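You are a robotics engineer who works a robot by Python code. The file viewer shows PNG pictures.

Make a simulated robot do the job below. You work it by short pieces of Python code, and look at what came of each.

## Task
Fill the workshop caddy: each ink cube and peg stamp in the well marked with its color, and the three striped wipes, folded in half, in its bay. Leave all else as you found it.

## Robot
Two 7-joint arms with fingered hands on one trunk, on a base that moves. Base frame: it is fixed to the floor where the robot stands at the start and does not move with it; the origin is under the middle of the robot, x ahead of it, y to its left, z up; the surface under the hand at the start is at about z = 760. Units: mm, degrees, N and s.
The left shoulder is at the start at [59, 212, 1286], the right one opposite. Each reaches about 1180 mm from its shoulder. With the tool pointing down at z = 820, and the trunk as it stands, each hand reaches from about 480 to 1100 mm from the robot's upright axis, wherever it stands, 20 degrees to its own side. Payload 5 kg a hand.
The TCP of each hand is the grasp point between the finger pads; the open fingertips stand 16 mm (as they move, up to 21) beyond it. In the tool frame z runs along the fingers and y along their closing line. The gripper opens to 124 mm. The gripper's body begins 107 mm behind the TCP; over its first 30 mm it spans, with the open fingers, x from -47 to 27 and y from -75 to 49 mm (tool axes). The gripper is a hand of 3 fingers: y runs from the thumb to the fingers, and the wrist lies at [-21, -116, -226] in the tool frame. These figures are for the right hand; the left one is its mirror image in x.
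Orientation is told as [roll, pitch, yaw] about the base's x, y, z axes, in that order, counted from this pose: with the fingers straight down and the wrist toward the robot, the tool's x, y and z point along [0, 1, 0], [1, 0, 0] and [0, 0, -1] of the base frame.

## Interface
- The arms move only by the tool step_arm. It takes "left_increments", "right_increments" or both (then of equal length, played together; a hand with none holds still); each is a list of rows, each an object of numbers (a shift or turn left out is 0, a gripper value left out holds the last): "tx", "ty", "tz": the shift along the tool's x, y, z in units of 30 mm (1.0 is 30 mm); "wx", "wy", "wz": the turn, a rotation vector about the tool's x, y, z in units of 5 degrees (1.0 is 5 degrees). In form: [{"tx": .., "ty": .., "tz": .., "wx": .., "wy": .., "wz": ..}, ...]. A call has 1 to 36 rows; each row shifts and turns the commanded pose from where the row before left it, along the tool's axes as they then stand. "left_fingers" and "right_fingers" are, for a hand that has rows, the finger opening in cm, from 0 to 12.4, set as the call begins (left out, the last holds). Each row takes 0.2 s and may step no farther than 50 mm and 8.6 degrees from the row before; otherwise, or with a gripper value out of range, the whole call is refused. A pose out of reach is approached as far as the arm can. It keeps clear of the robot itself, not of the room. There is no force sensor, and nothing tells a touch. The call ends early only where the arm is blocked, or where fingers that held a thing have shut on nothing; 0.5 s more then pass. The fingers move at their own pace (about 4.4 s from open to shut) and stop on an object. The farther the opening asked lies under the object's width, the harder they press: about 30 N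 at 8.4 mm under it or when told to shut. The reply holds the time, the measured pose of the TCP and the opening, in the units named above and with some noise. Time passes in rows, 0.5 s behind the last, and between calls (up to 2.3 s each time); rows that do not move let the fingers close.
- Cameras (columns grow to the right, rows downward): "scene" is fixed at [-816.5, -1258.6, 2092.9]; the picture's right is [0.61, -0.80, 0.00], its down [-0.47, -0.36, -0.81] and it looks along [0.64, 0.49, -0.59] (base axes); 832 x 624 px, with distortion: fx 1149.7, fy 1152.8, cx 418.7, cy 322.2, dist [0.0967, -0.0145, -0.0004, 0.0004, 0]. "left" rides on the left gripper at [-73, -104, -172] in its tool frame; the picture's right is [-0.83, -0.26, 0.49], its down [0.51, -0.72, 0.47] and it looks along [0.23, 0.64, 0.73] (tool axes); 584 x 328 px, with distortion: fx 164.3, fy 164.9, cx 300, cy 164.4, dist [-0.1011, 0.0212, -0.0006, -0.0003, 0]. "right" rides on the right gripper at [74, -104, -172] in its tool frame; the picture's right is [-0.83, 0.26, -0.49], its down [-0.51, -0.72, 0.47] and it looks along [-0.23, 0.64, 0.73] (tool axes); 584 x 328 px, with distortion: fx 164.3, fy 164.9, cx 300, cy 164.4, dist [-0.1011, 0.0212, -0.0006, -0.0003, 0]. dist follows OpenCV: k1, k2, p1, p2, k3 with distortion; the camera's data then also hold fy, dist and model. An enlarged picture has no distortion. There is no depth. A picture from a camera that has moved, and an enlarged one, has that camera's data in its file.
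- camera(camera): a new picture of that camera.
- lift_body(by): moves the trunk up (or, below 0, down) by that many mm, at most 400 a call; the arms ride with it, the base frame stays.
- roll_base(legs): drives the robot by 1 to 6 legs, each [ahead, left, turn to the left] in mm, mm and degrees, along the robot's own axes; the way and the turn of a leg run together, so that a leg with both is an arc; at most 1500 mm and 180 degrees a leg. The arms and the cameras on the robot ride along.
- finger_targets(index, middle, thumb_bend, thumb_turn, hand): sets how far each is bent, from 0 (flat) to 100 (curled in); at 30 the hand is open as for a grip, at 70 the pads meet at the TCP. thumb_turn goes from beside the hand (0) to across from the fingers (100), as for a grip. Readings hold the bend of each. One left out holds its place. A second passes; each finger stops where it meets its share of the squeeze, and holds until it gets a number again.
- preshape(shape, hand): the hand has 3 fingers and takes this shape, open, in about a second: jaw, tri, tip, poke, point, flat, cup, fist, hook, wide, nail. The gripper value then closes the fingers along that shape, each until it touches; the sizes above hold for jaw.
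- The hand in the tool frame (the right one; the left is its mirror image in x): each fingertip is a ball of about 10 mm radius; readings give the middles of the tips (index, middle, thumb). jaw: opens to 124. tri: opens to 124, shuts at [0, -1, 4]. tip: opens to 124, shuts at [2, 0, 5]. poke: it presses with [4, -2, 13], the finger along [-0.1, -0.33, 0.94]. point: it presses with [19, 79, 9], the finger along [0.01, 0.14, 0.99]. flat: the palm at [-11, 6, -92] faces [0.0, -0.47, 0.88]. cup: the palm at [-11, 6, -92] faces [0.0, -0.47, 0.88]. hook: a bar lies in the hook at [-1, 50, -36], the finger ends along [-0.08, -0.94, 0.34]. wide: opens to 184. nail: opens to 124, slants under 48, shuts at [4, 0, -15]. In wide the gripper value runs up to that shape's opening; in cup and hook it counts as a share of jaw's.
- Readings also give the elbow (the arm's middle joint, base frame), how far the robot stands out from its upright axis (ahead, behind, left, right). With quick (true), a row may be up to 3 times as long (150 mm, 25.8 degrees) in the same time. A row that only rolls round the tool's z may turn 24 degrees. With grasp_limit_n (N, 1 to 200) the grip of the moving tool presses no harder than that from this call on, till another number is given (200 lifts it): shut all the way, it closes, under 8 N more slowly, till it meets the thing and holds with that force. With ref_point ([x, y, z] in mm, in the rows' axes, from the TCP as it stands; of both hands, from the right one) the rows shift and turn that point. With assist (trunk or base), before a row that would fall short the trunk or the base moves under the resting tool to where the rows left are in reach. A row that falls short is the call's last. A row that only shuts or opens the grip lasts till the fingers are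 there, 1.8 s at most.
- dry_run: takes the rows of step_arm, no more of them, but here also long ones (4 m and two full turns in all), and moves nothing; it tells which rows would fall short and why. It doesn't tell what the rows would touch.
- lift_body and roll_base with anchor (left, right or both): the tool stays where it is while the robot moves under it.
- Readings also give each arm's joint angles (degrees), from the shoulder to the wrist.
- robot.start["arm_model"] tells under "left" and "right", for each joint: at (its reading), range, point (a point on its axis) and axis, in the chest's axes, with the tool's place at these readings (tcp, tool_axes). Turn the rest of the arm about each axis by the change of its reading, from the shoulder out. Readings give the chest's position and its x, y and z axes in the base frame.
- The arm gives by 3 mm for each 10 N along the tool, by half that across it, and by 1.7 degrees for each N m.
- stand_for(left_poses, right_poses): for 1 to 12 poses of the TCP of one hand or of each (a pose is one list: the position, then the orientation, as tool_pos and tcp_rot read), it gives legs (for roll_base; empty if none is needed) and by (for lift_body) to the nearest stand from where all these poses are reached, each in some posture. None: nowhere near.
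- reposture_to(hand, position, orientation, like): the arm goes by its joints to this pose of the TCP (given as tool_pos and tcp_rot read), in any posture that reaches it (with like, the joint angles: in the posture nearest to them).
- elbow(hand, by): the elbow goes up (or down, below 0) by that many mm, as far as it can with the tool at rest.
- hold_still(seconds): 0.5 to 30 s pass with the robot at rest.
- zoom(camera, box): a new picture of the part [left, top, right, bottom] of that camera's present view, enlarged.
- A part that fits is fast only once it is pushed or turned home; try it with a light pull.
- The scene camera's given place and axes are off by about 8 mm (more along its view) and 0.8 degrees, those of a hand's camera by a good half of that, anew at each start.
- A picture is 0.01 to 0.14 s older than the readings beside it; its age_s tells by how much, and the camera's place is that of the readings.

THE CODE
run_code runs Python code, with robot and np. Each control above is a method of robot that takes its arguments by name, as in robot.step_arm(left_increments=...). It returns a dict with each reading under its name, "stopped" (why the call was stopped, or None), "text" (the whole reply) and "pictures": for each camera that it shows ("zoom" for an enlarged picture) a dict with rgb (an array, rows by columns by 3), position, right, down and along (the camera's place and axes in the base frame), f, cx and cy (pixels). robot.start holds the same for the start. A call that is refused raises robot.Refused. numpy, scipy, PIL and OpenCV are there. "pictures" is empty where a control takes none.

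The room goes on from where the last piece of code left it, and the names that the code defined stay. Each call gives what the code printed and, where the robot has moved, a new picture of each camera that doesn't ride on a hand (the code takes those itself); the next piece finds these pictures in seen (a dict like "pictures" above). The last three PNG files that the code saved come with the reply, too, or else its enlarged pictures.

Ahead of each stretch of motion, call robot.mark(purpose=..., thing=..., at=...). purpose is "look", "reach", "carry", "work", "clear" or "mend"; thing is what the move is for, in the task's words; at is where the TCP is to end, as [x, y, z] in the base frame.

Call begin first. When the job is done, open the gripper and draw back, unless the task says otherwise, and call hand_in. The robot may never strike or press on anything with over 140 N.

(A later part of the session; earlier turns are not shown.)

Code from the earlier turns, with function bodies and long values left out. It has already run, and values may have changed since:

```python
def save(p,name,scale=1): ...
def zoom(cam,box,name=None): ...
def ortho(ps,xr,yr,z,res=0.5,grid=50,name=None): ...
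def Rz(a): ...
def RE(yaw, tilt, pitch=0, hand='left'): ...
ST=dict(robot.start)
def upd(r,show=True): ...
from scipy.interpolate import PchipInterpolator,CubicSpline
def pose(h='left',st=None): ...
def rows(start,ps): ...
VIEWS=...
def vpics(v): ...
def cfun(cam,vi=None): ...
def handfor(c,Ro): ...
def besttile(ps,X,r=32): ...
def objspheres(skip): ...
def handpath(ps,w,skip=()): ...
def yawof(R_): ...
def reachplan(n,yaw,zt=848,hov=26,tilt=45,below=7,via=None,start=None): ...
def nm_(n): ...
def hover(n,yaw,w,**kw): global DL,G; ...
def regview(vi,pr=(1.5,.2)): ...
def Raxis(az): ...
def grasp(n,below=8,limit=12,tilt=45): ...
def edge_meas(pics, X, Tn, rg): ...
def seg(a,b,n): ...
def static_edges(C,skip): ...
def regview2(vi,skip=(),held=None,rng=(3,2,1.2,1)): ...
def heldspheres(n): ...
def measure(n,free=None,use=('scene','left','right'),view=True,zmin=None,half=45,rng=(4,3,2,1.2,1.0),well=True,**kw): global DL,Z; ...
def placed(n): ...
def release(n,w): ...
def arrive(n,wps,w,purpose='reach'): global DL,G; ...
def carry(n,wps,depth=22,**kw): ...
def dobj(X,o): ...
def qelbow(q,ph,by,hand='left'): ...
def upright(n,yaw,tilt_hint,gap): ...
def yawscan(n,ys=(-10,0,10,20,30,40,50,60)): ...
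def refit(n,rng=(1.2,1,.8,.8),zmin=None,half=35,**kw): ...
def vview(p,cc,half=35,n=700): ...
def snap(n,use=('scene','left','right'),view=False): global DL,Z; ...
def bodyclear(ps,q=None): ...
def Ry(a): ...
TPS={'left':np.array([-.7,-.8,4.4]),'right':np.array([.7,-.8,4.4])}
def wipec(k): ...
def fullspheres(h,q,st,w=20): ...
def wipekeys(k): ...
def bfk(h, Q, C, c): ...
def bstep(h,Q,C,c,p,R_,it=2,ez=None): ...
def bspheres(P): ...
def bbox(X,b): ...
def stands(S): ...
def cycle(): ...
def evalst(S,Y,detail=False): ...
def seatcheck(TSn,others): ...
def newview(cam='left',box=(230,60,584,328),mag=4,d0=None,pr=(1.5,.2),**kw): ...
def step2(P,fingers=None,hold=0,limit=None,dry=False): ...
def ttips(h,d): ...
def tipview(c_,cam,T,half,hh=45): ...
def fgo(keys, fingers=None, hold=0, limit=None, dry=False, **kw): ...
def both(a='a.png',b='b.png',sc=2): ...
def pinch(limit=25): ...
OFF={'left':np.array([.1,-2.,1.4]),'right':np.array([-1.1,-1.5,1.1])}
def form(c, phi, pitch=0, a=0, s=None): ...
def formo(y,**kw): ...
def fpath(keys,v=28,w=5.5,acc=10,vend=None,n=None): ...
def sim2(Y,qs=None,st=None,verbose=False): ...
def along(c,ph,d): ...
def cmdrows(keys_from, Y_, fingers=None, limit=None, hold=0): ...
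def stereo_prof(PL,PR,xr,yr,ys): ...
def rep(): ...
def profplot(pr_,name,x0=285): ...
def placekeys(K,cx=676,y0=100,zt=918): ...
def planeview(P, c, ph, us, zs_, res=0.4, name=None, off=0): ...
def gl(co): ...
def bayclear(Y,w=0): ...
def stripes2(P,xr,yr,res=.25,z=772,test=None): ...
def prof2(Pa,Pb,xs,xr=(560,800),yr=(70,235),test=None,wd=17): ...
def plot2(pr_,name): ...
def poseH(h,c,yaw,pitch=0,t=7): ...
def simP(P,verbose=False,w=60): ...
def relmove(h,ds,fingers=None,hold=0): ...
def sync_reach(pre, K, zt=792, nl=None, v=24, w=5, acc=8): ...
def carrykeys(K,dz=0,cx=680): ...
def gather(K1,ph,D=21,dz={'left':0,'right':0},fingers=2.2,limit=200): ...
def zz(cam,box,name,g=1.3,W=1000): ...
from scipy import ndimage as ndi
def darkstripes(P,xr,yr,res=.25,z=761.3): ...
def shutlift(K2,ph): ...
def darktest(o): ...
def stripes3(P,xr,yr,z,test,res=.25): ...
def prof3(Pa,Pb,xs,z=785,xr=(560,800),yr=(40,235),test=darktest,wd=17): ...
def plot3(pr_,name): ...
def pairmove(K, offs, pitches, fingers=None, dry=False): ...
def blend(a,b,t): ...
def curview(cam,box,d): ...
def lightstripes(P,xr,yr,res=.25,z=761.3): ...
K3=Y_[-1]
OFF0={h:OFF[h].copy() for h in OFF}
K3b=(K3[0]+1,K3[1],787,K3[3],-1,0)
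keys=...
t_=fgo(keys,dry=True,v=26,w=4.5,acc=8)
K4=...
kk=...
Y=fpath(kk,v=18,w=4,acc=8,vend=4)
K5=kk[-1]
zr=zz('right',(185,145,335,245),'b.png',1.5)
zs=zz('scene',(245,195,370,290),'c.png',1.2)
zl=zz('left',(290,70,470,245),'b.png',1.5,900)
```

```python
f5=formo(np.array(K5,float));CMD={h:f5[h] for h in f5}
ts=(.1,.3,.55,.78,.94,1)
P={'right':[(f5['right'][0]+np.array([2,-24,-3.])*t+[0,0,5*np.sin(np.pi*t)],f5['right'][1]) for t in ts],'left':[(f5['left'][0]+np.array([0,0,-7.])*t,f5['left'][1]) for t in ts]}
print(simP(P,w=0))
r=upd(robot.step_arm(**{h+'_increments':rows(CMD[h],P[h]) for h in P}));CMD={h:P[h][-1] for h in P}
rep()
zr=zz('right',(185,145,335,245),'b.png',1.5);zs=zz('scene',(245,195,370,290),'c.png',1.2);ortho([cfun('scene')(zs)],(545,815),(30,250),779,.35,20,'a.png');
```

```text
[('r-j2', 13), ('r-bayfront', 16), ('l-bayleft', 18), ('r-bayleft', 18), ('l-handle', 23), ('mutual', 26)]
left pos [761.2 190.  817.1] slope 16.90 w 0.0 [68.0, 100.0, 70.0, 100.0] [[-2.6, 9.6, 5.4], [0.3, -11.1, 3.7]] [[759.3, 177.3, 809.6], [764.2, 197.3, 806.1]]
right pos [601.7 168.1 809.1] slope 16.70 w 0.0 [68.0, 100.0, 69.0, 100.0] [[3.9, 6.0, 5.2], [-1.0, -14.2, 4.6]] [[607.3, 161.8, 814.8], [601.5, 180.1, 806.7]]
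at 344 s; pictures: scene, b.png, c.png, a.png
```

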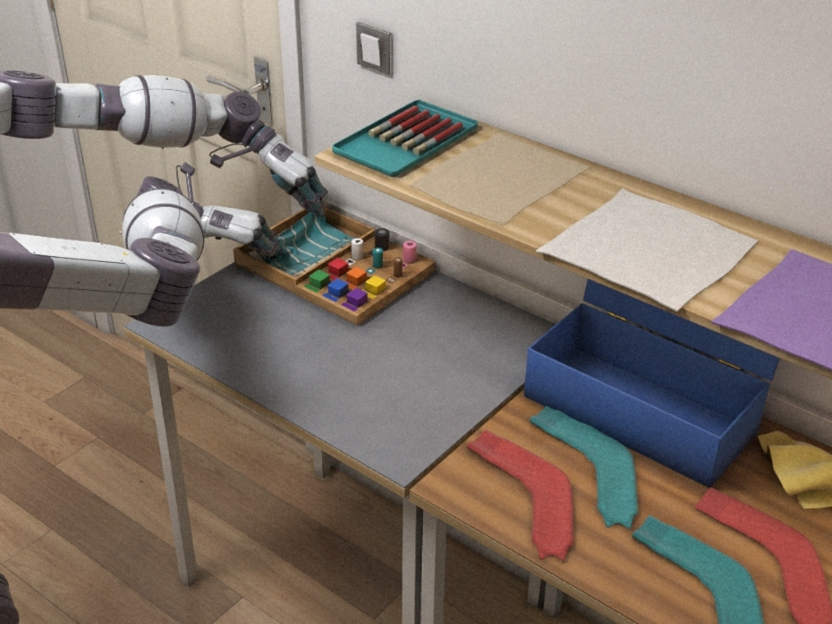

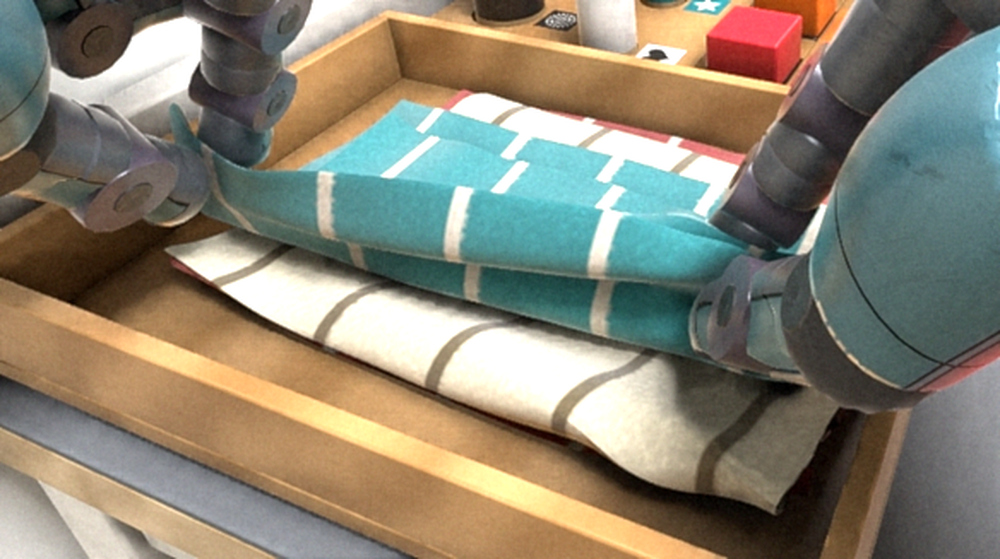

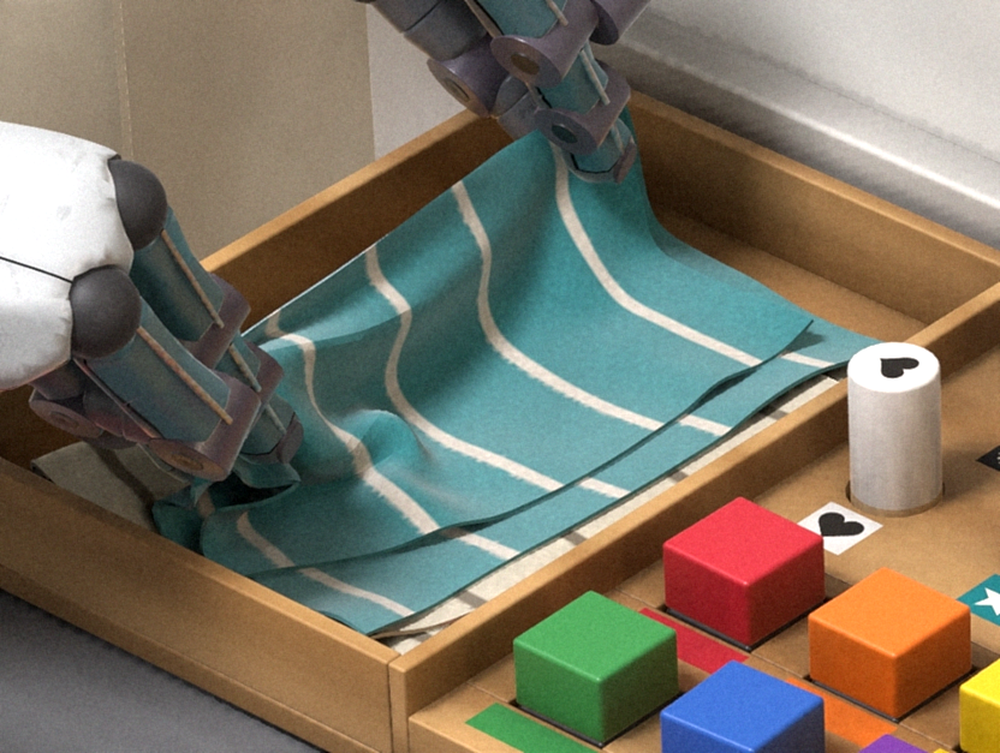

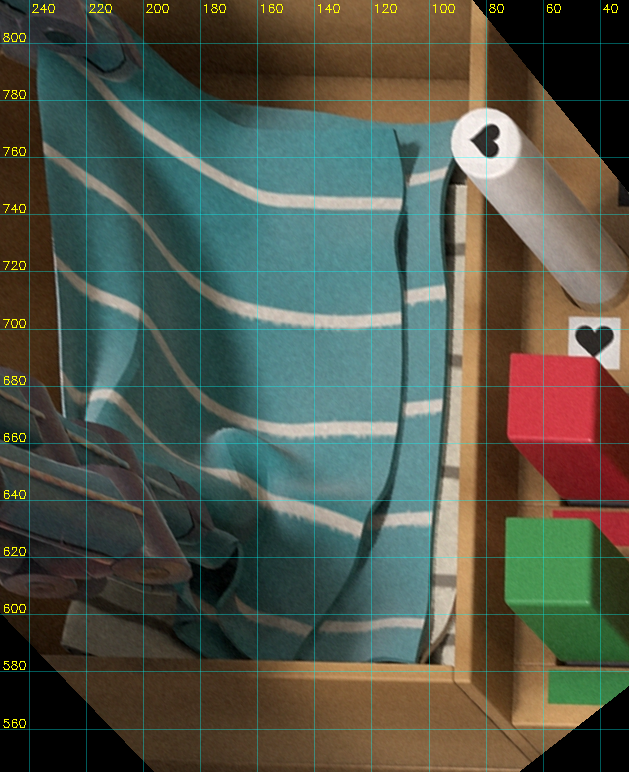

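```python
robot.mark(purpose='work',thing='teal striped wipe: match the front corners',at=[602.,160.,810.])
def both_keys(kl,kr,pts,sub):
    # pinch heights/places of each hand (y,z as pair keys), pitch; smooth through them
    s=np.arange(len(pts));u=np.linspace(0,s[-1],sub+1)[1:];u=s[-1]*(.5*(u/s[-1])+.5*(1-np.cos(np.pi*u/s[-1]))/2)
    A=PchipInterpolator(s,np.c_[kl,kr,pts])(u)
    return {'left':[formo(np.array((682,a[0],a[1],-91.4,a[4],1)))['left'] for a in A],'right':[formo(np.array((684,a[2],a[3],-91.4,a[4],1)))['right'] for a in A]}
# key z: the right pinch is 6 lower, the left 6 higher
kr=[(166,812),(148,835),(126,851),(106,857),(108,849),(120,839),(138,828),(158,813)]
kl=[(190,808),(172,823),(152,835),(136,842),(138,840),(150,833),(168,822),(189,808)]
pts=[17,13,9,6,6,9,14,19]
P=both_keys(kl,kr,pts,17)
print(simP(P,w=0));print(np.array([[*(a[0]+a[1]@TPS['left']),*(b[0]+b[1]@TPS['right']),np.linalg.norm(a[0]+a[1]@TPS['left']-b[0]-b[1]@TPS['right'])] for a,b in zip(P['left'],P['right'])]).round(0))
a={h+'_increments':rows(CMD[h],P[h]) for h in P};print(robot.dry_run(**a)['text'][:60])
```

```text
[('r-j2', 15), ('r-j6', 15), ('r-bayfront', 16), ('l-bayleft', 18), ('l-handle', 22), ('l-j5', 24)]
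[[762. 186. 816. 605. 165. 812. 158.]
 [762. 181. 821. 605. 159. 819. 158.]
 [762. 174. 826. 605. 153. 827. 158.]
 [762. 166. 831. 605. 145. 835. 158.]
 [762. 157. 837. 605. 134. 842. 158.]
 [762. 148. 842. 605. 124. 847. 159.]
 [762. 138. 846. 605. 111. 851. 159.]
 [762. 136. 846. 605. 109. 850. 159.]
 [762. 137. 845. 605. 110. 846. 159.]
 [762. 140. 843. 605. 113. 841. 159.]
 [762. 147. 839. 605. 119. 835. 159.]
 [762. 154. 835. 605. 127. 830. 159.]
 [762. 163. 830. 605. 135. 826. 159.]
 [762. 170. 825. 605. 143. 821. 159.]
 [762. 178. 820. 605. 150. 816. 159.]
 [762. 184. 816. 605. 156. 811. 159.]
 [762. 189. 813. 605. 160. 807. 159.]]
every row is in reach
left fingertips at the last pose, as n
at 344 s; pictures: scene
```

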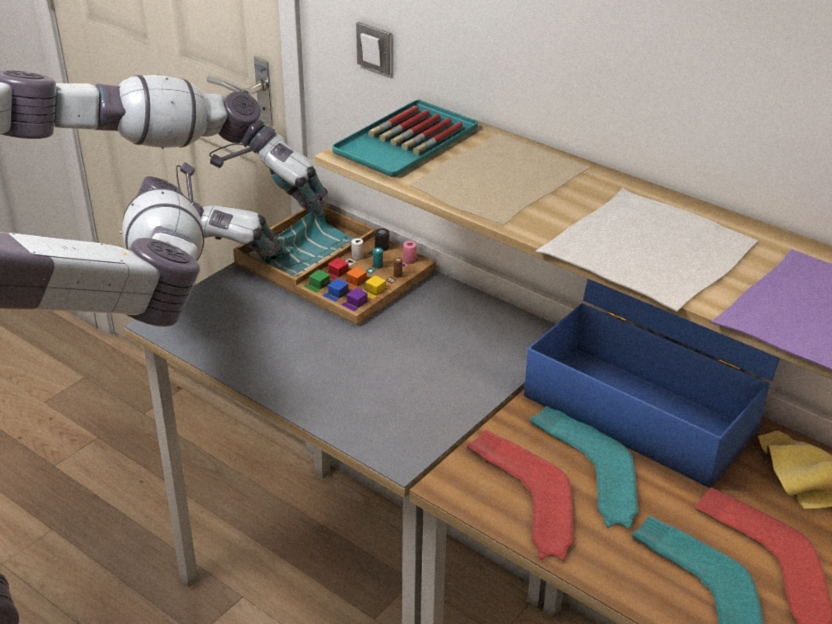

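```python
r=upd(robot.step_arm(**{h+'_increments':rows(CMD[h],P[h][:8]) for h in P}));CMD={h:P[h][7] for h in P}
rep()
zl=zz('left',(290,70,470,245),'b.png',1.5,900);zs=zz('scene',(245,195,370,290),'c.png',1.2);ortho([cfun('scene')(zs)],(545,815),(30,250),779,.35,20,'a.png');
```

```text
left pos [761.  135.7 851.2] slope 6.20 w 0.0 [68.0, 100.0, 70.0, 100.0] [[-2.6, 9.6, 5.4], [-0.3, -11.1, 3.8]] [[759.1, 123.7, 841.7], [763.5, 144.1, 841.7]]
right pos [601.4 107.6 852.1] slope 6.30 w 0.0 [68.0, 100.0, 69.0, 100.0] [[3.9, 6.0, 5.2], [-1.9, -13.7, 4.2]] [[607.0, 101.4, 856.8], [600.3, 120.3, 851.9]]
at 349 s; pictures: scene, b.png, c.png, a.png
```

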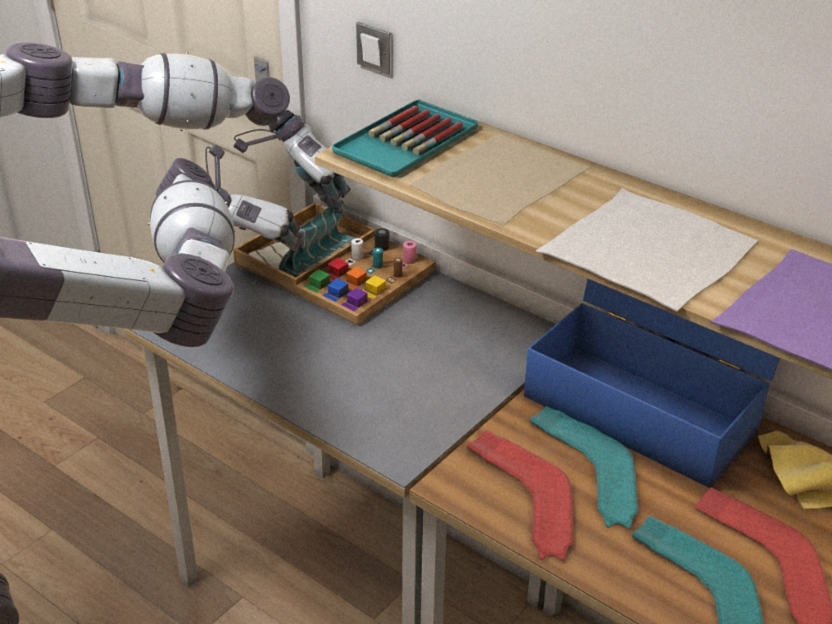

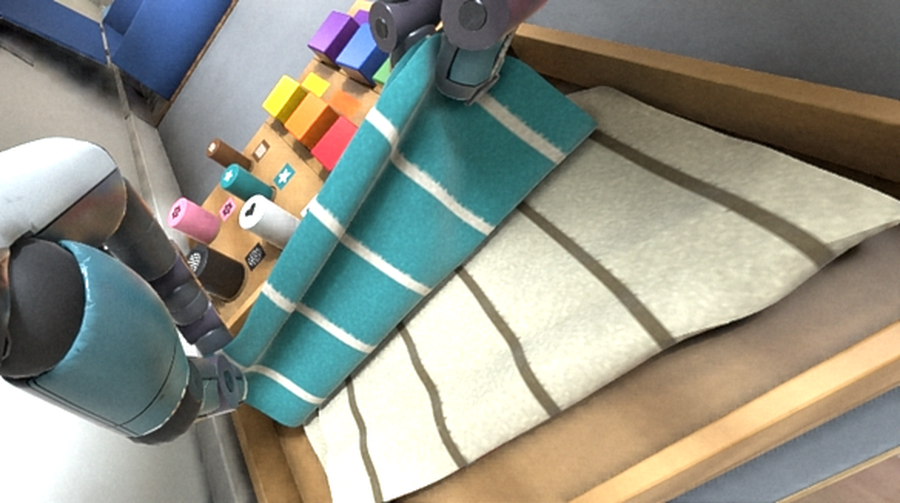

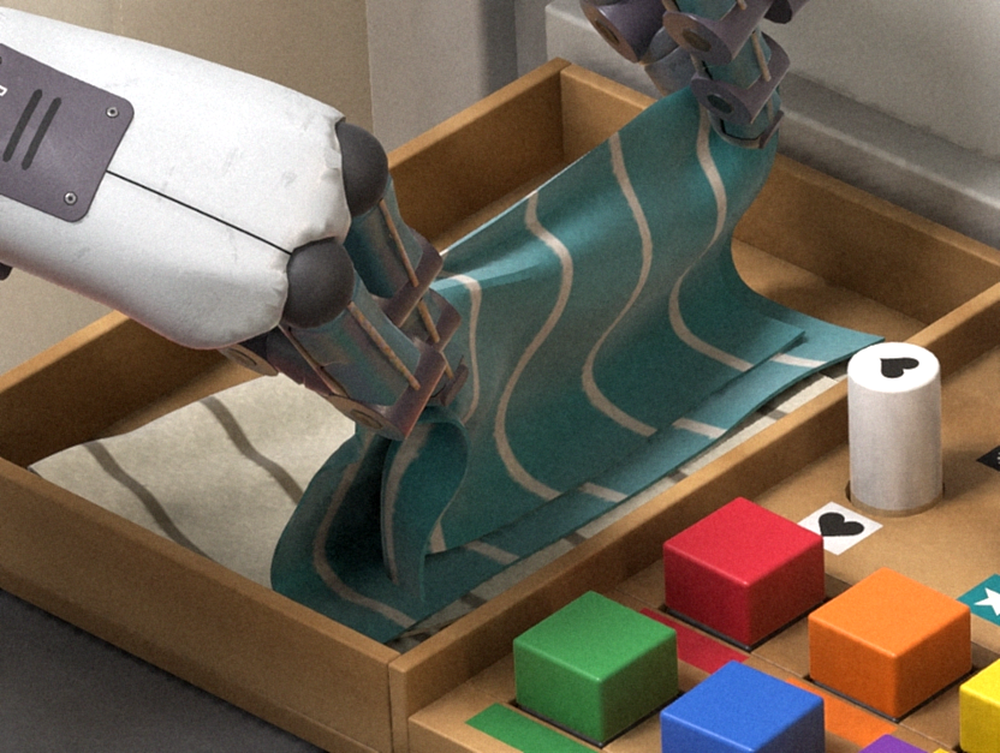

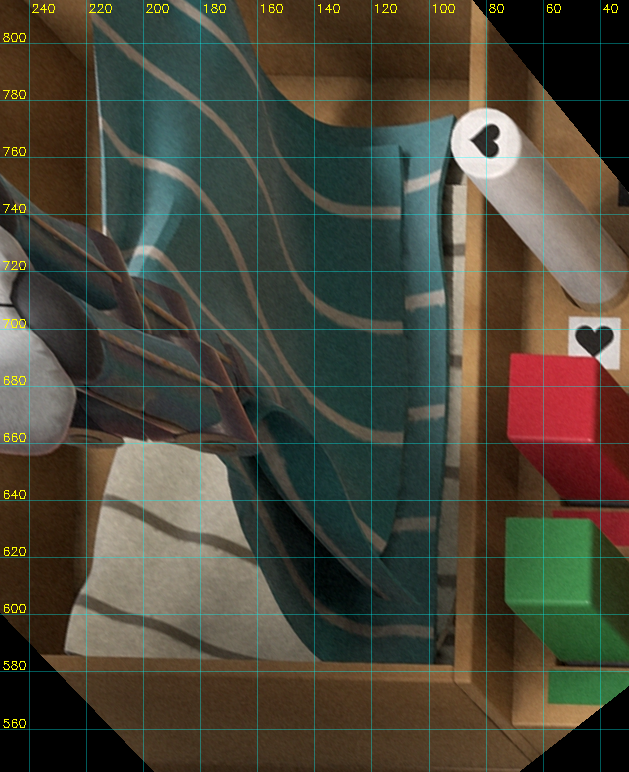

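```python
zz('scene',(268,228,312,280),'a.png',1.6,700)
def handpose(h,c,pitch,t,toe):
    sg=1 if h=='left' else -1;R_=Rz(-91.4)@Ry(-pitch)@RE(-sg*toe,t,0,h);return np.array(c,float)-R_@TPS[h]-OFF0[h],R_
def interp(a,b,n): return [blend(a,b,(i+1)/n) for i in range(n)]
res=[]
for tr in(28,22,16,10):
    for tl in(-19,-12):
        for pl,prr in((6,6),(-6,14),(16,0),(-10,22),(22,-4)):
            for toe in(6,14):
                A={'left':handpose('left',(754,136,848),pl,tl,toe),'right':handpose('right',(596,108,851),prr,tr,toe)}
                m=simP({h:interp(CMD[h],A[h],3) for h in A},w=0);res.append((m[0][1],tr,tl,pl,prr,toe,m[:3]))
for tr in(28,22,16,10):
    for x in sorted([a for a in res if a[1]==tr],key=lambda a:-a[0])[:4]: print(x)
```

```text
(20, 28, -19, 22, -4, 14, [('r-j6', 20), ('l-j5', 22), ('l-handle', 32)])
(19, 28, -19, 16, 0, 14, [('r-j6', 19), ('l-j5', 27), ('l-wall2', 34)])
(18, 28, -19, 6, 6, 14, [('r-j6', 18), ('l-j5', 34), ('l-wall2', 35)])
(18, 28, -19, 22, -4, 6, [('r-j6', 18), ('l-j5', 23), ('l-wall2', 46)])
(19, 22, -19, 22, -4, 14, [('r-j6', 19), ('l-j5', 22), ('l-handle', 32)])
(18, 22, -19, 16, 0, 14, [('r-j6', 18), ('l-j5', 27), ('l-wall2', 34)])
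(16, 22, -19, 6, 6, 14, [('r-j6', 16), ('l-j5', 34), ('mutual', 34)])
(16, 22, -19, 22, -4, 6, [('r-j6', 16), ('l-j5', 23), ('l-wall2', 46)])
(18, 16, -19, 22, -4, 14, [('r-j6', 18), ('l-j5', 22), ('l-handle', 32)])
(16, 16, -19, 16, 0, 14, [('r-j6', 16), ('l-j5', 27), ('l-wall2', 34)])
(14, 16, -19, 6, 6, 14, [('r-j6', 14), ('mutual', 20), ('l-j5', 34)])
(14, 16, -19, 22, -4, 6, [('r-j6', 14), ('l-j5', 23), ('l-wall2', 46)])
(16, 10, -19, 22, -4, 14, [('r-j6', 16), ('l-j5', 22), ('l-handle', 32)])
(14, 10, -19, 16, 0, 14, [('r-j6', 14), ('l-j5', 27), ('l-wall2', 34)])
(12, 10, -19, 22, -4, 6, [('r-j6', 12), ('l-j5', 23), ('mutual', 45)])
(12, 10, -12, 22, -4, 6, [('r-j6', 12), ('l-j5', 22), ('l-wall2', 23)])
at 349 s; pictures: a.png
```

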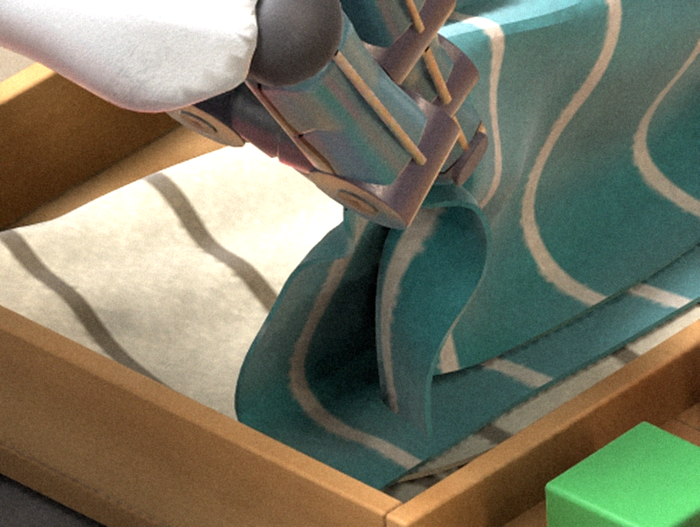

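```python
A={'left':handpose('left',(755,137,848),20,-19,8),'right':handpose('right',(596,108,853),-2,12,8)}
Z={'left':handpose('left',(756,188,812),22,-19,8),'right':handpose('right',(597,160,806),4,12,8)}
def pinchblend(h,a,b,t):
    R_=blend(a,b,t)[1];ca,cb=a[0]+a[1]@TPS[h],b[0]+b[1]@TPS[h];return (ca+(cb-ca)*t-R_@TPS[h],R_)
ts=(.06,.2,.4,.6,.8,.94,1)
P={h:[pinchblend(h,CMD[h],A[h],t) for t in ts] for h in A}
print(simP(P,w=0),simP({h:P[h]+interp(A[h],Z[h],5) for h in A},w=0))
a={h+'_increments':rows(CMD[h],P[h]+interp(A[h],Z[h],5)) for h in P};t_=robot.dry_run(**a)['text'];print(t_[:200])
if t_.startswith('every row'):
    r=upd(robot.step_arm(**{h+'_increments':rows(CMD[h],P[h]) for h in P}));CMD={h:P[h][-1] for h in P}
    rep();print([pose(h)[0]-CMD[h][0] for h in P],ST['left_joint angles'],ST['right_joint angles'])
    zs=zz('scene',(245,195,370,290),'c.png',1.3);zz('scene',(262,228,312,283),'a.png',1.6,700)
```

```text
[('r-j6', 13), ('l-j5', 25), ('l-wall2', 44), ('mutual', 45), ('l-rail', 45), ('l-handle', 46)] [('r-j2', 12), ('r-j6', 13), ('l-bayleft', 15), ('l-j5', 21), ('l-handle', 22), ('r-bayfront', 23)]
every row is in reach
left fingertips at the last pose, as now bent (base frame): [[752.0, 179.0, 813.0], [746.0, 222.0, 880.0], [758.0, 199.0, 807.0]]
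right fingertips at the last pose, as now bent (
left pos [754.  139.5 850.2] slope 19.90 w 0.0 [68.0, 100.0, 70.0, 100.0] [[-2.6, 9.6, 5.4], [-0.1, -9.4, 4.5]] [[751.7, 126.7, 843.2], [757.0, 144.5, 838.4]]
right pos [595.6 106.6 855.8] slope -1.90 w 0.0 [68.0, 100.0, 69.0, 100.0] [[3.9, 6.0, 5.2], [-1.9, -13.7, 4.2]] [[600.0, 100.8, 857.1], [592.0, 119.7, 857.6]]
[array([-0.05, -0.38, -0.76]), array([ 0.  , -0.78, -1.52])] [89.8, 33.5, -76.6, 43.8, 138.9, -49.0, -105.7] [89.5, -1.7, -80.1, 64.2, 29.5, -101.4, 128.3]
at 351 s; pictures: scene, c.png, a.png
```

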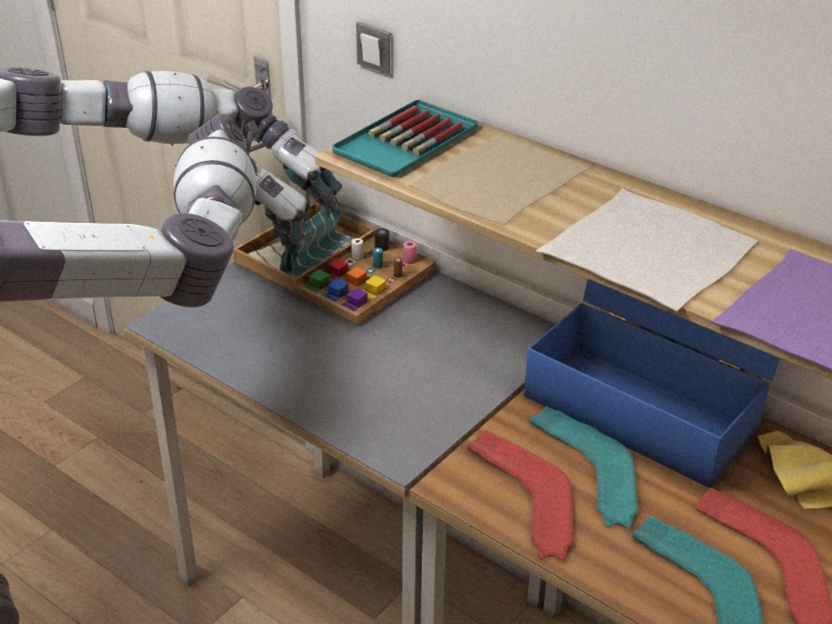

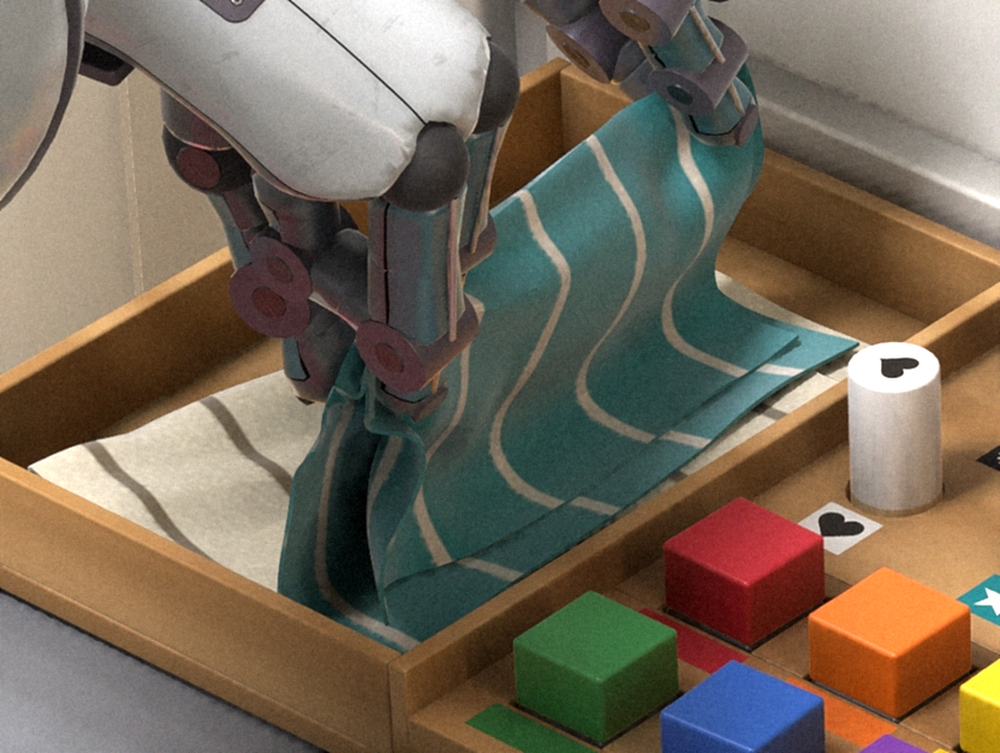

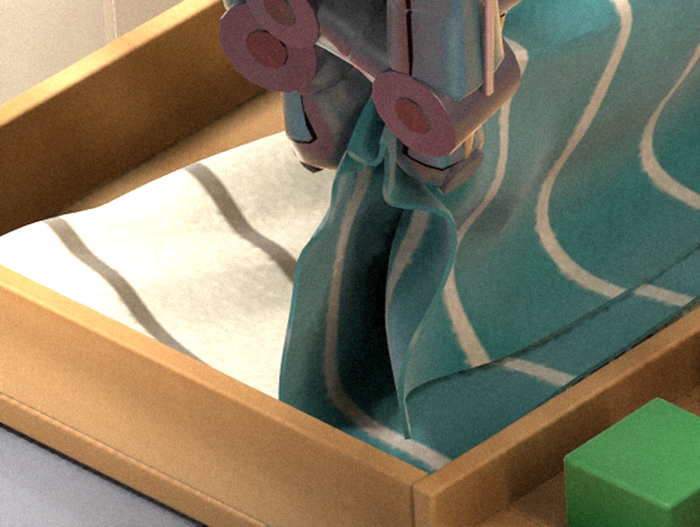

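```python
kr=[(108,853),(110,846),(121,835),(139,822),(160,806)];kl=[(137,848),(140,844),(152,836),(169,825),(188,811)]
s_=np.array([0,.13,.38,.67,1]);u=np.array([.04,.13,.26,.41,.57,.72,.86,.96,1])
Ak=PchipInterpolator(s_,np.c_[kl,kr])(u)
P={'left':[handpose('left',(755+2*t,a[0],a[1]),20+2*t,-19,8) for a,t in zip(Ak,u)],'right':[handpose('right',(596+2*t,a[2],a[3]),-2+8*t,12+2*t,8) for a,t in zip(Ak,u)]}
print(simP(P,w=0))
r=upd(robot.step_arm(**{h+'_increments':rows(CMD[h],P[h]) for h in P}));CMD={h:P[h][-1] for h in P}
rep()
zs=zz('scene',(240,195,370,290),'c.png',1.3);ortho([cfun('scene')(zs)],(545,815),(30,250),779,.35,20,'a.png');save(robot.camera(camera='right')['pictures']['right'],'b.png',2)
```

```text
[('r-j2', 12), ('r-j6', 14), ('l-bayleft', 14), ('l-handle', 21), ('l-j5', 22), ('r-bayfront', 23)]
left pos [756.3 190.8 813.4] slope 21.70 w 0.0 [68.0, 100.0, 70.0, 100.0] [[-2.6, 9.6, 5.4], [-0.1, -9.4, 4.5]] [[754.0, 177.9, 806.8], [759.3, 195.6, 801.4]]
right pos [596.8 159.1 809.7] slope 5.90 w 0.0 [68.0, 100.0, 69.0, 100.0] [[3.9, 6.0, 5.2], [-1.9, -13.7, 4.2]] [[601.4, 152.8, 811.9], [593.3, 171.6, 809.6]]
at 353 s; pictures: scene, c.png, a.png, b.png
```

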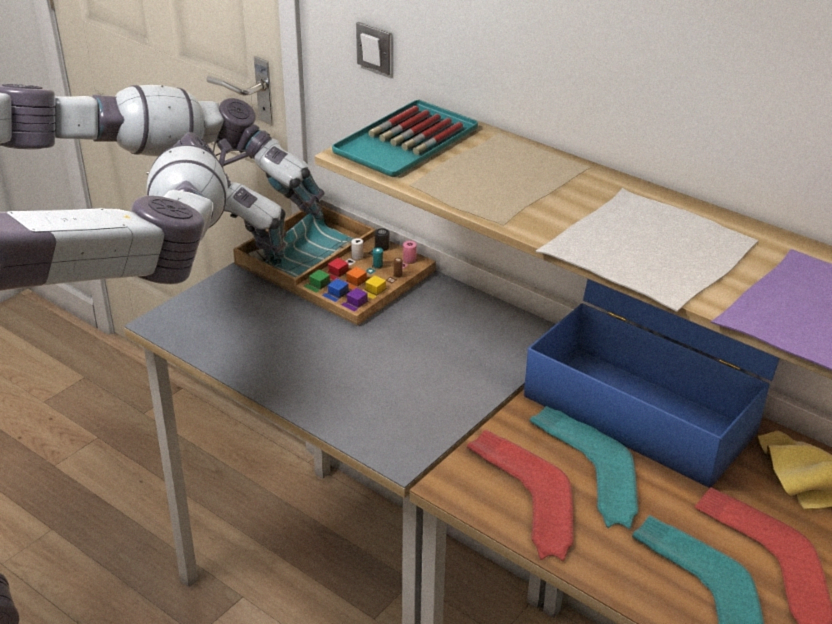

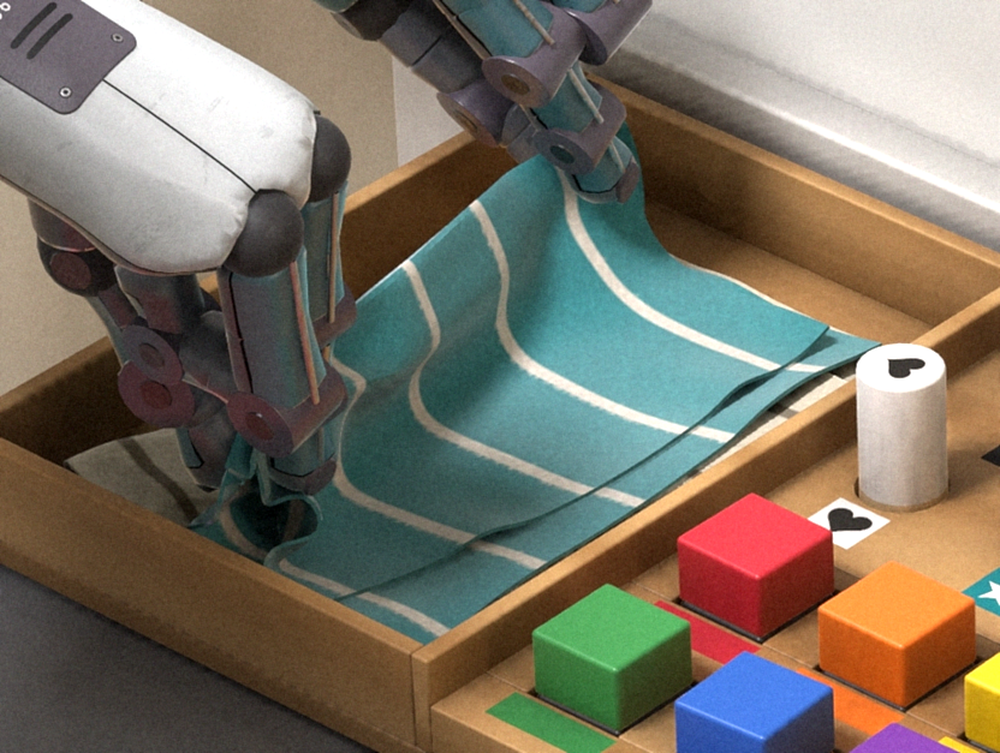

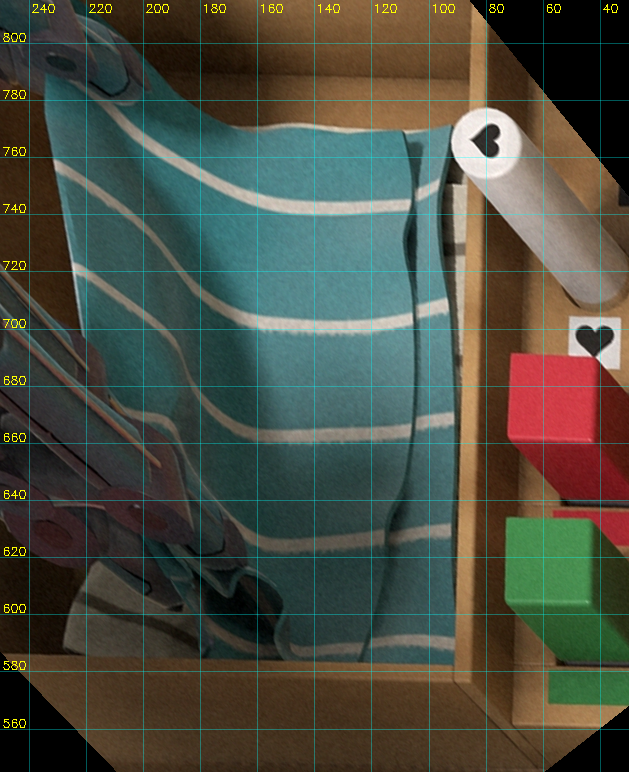

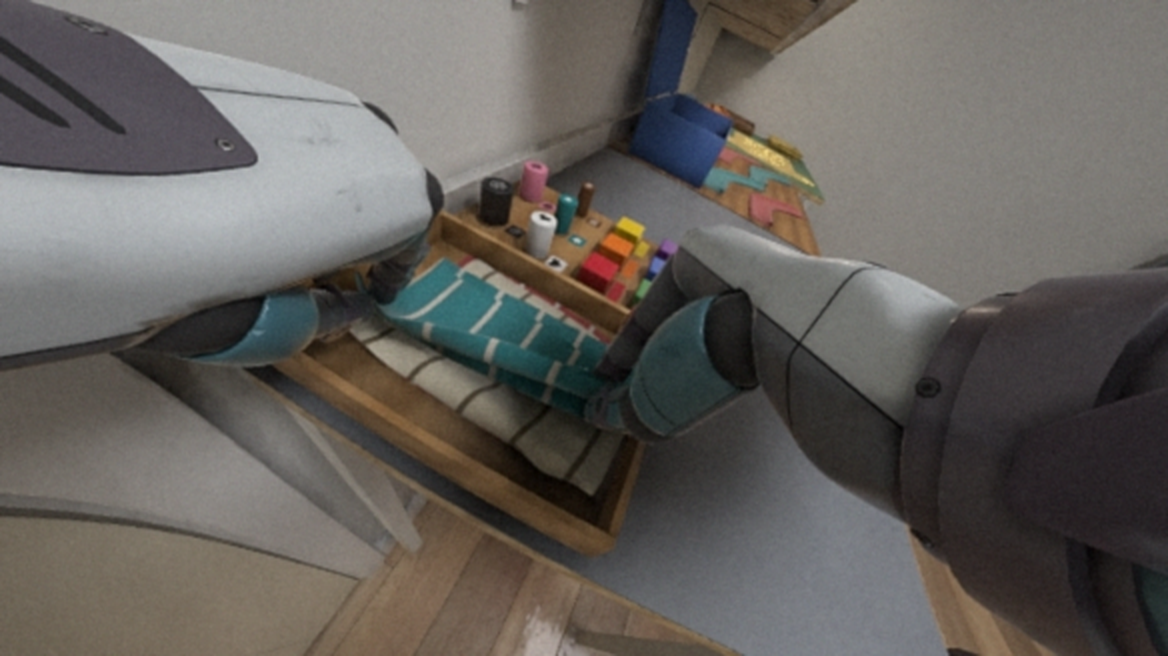

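```python
for pr_r,tr in((6,14),(10,16),(14,20),(18,26)):
    Zr=handpose('right',(599,178,800),pr_r,tr,8);Zl=handpose('left',(757,187,806),22,-19,8)
    Pq={'left':interp(CMD['left'],Zl,3),'right':interp(CMD['right'],Zr,3)};print(pr_r,tr,simP(Pq,w=0)[:4],simP(Pq,w=20)[:3])
```

```text
6 14 [('r-j2', 10), ('l-bayleft', 10), ('mutual', 12), ('r-bayfront', 21)] [('l-bayleft', 3), ('r-j2', 10), ('mutual', 12)]
10 16 [('mutual', 5), ('r-j2', 9), ('l-bayleft', 10), ('r-bayfront', 19)] [('l-bayleft', 3), ('mutual', 5), ('r-j2', 9)]
14 20 [('mutual', 3), ('r-j2', 9), ('l-bayleft', 10), ('r-bayfront', 17)] [('l-bayleft', 3), ('mutual', 3), ('r-j2', 9)]
18 26 [('mutual', 8), ('r-j2', 10), ('l-bayleft', 10), ('r-bayfront', 13)] [('l-bayleft', 3), ('mutual', 8), ('r-j2', 10)]
at 353 s; pictures: none, as the robot has not moved
```

```python
Z={'left':handpose('left',(757,187,807),22,-19,8),'right':handpose('right',(599,177,800),5,15,8)}
P={h:[pinchblend(h,CMD[h],Z[h],t) for t in(.15,.5,.85,1)] for h in Z};print(simP(P,w=0)[:4])
r=upd(robot.step_arm(**{h+'_increments':rows(CMD[h],P[h]) for h in P}));CMD={h:P[h][-1] for h in P}
robot.mark(purpose='clear',thing='teal striped wipe',at=[750.,200.,866.])
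L_=[(757,187,808),(757,187,810),(757,188,813),(757,190,818),(756,193,826),(755,196,836),(754,198,846),(753,199,855),(752,199,861),(752,199,863)]
R2=[(599,177,800),(599,179,800),(599,183,801),(599,189,803),(599,195,807),(598,200,815),(596,202,828),(593,201,843),(590,199,855),(588,198,860)]
P={'left':[handpose('left',c_,22-3*i/9,-19,8) for i,c_ in enumerate(L_)],'right':[handpose('right',c_,5-3*i/9,15+5*i/9,8) for i,c_ in enumerate(R2)]}
print(simP({h:P[h][:3] for h in P},w=14)[:4],simP(P,w=22)[:4],simP({h:P[h][3:] for h in P},w=22)[:4])
r=upd(robot.step_arm(**{h+'_increments':rows(CMD[h],P[h]) for h in P},left_fingers=2.2,right_fingers=2.2));CMD={h:P[h][-1] for h in P}
OFF.update({h:OFF0[h].copy() for h in OFF0})
rep()
zs=zz('scene',(235,195,370,296),'c.png',1.3);both()
```

```text
[('l-bayleft', 11), ('r-j2', 11), ('mutual', 17), ('r-bayfront', 21)]
[('l-bayleft', 7), ('r-j2', 11), ('mutual', 16), ('r-bayfront', 20)] [('l-bayleft', 4), ('r-bayleft', 11), ('r-j2', 11), ('r-j6', 13)] [('l-bayleft', 11), ('r-bayleft', 11), ('r-j2', 11), ('r-j6', 13)]
left pos [752.3 201.5 865.8] slope 19.10 w 23.6 [62.0, 93.0, 63.0, 100.0] [[-2.0, 19.9, 5.4], [0.1, -22.2, 3.7]] [[748.9, 179.1, 868.3], [757.3, 218.8, 856.7]]
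right pos [586.9 197.2 862.5] slope 2.30 w 19.4 [62.0, 93.0, 63.0, 100.0] [[2.2, 20.0, 5.5], [-0.1, -21.8, 3.9]] [[591.9, 177.1, 858.7], [584.6, 218.3, 857.7]]
at 357 s; pictures: scene, c.png, a.png, b.png
```

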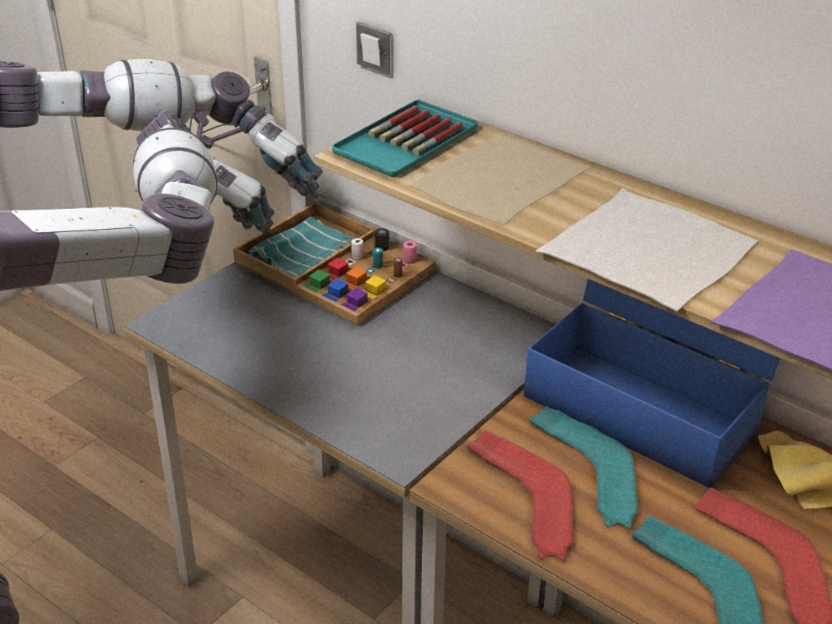

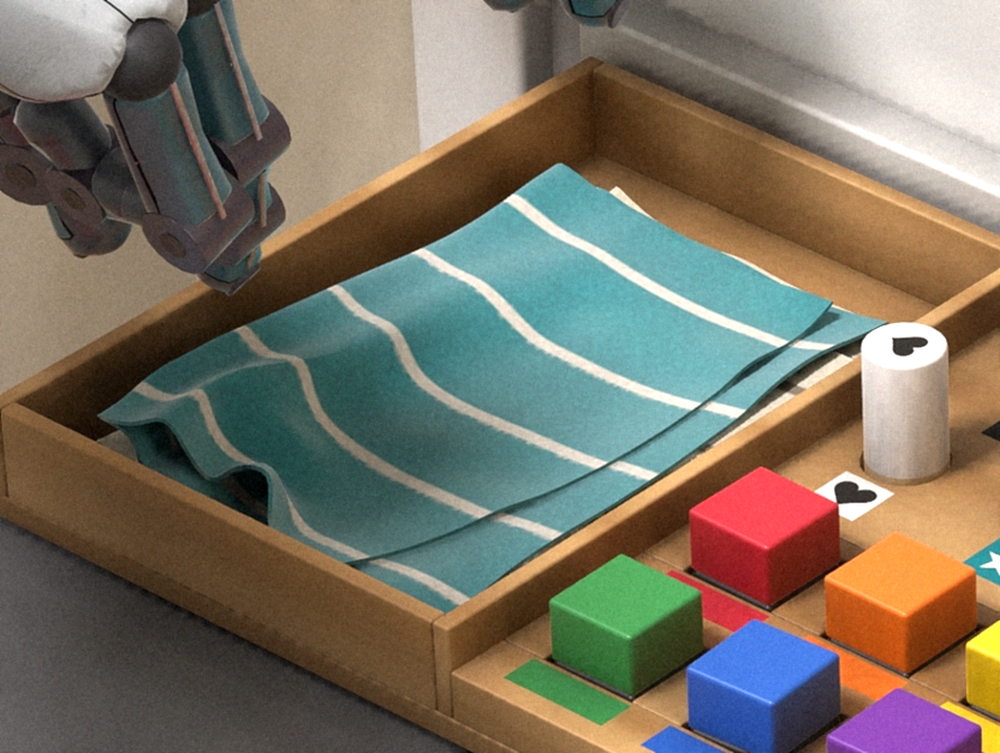

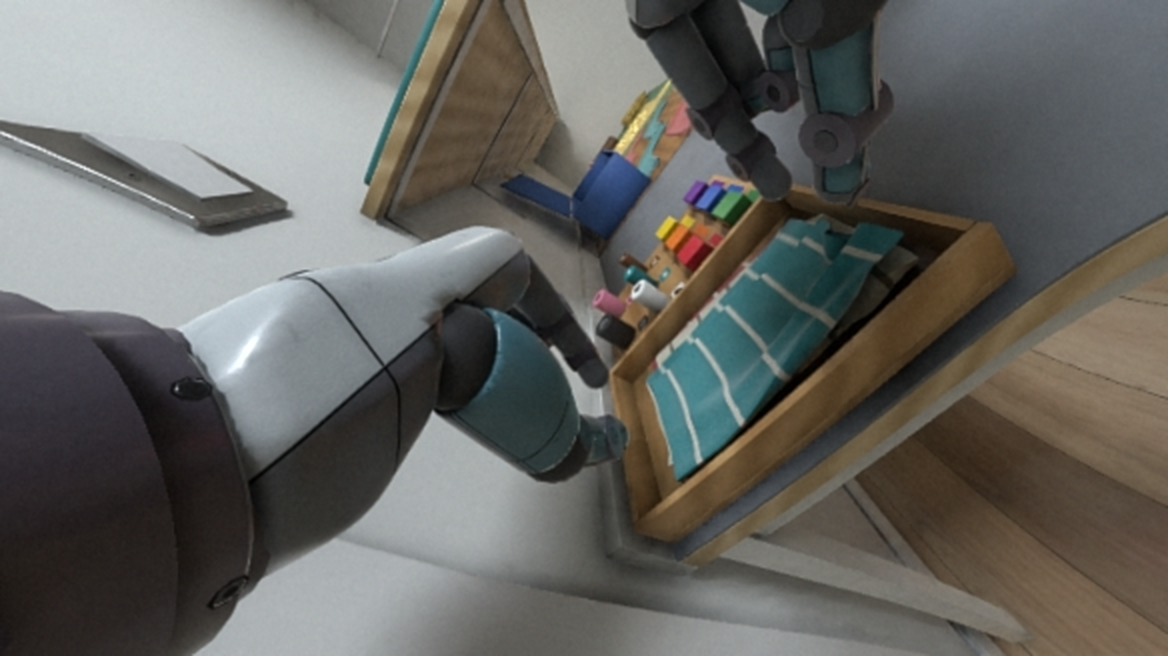

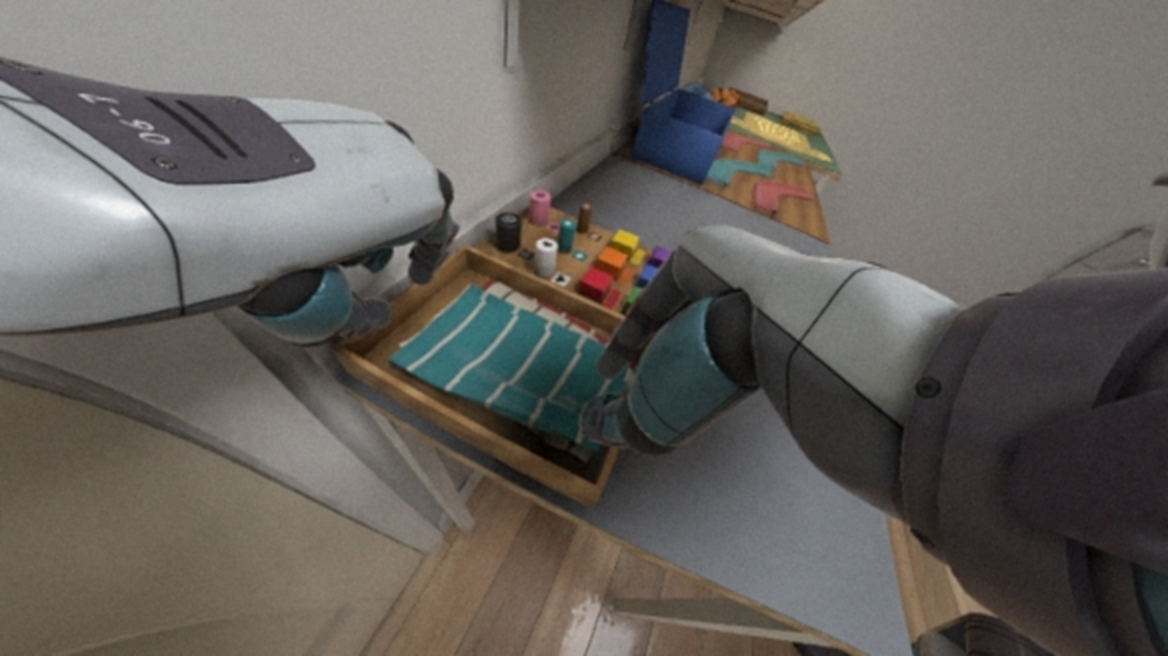

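```python
vl=newview('left',(280,40,530,270),d0=VIEWS[75]['d']);vr=newview('right',(180,80,350,280),d0=VIEWS[76]['d'])
PL,PR=vpics(VIEWS[vl]),vpics(VIEWS[vr])
ortho(PL,(545,815),(50,250),780,.35,20,'a.png');ortho([cfun('scene')(zs)],(545,815),(50,250),780,.35,20,'b.png')
lt=lambda o:(o[...,0]>.97*o[...,2])&(o[...,0]>.92*o[...,1])&(ndi.minimum_filter(o[...,0]/(o[...,1]+1),size=(41,1))<.7)&(o[...,0]>60)
plot3(prof3(PL,[cfun('scene')(zs)],[748,708,670,632,594],z=785,yr=(80,240),test=lt),'c.png')
```

```text
view 84 left matches 5 rms 0.29 d [ 1.21 -1.1   1.57 -0.14 -0.02  0.07]
view 85 right matches 6 rms 0.45 d [-2.65  0.11 -0.04 -0.02  0.12 -0.03]
at 357 s; pictures: a.png, b.png, c.png
```

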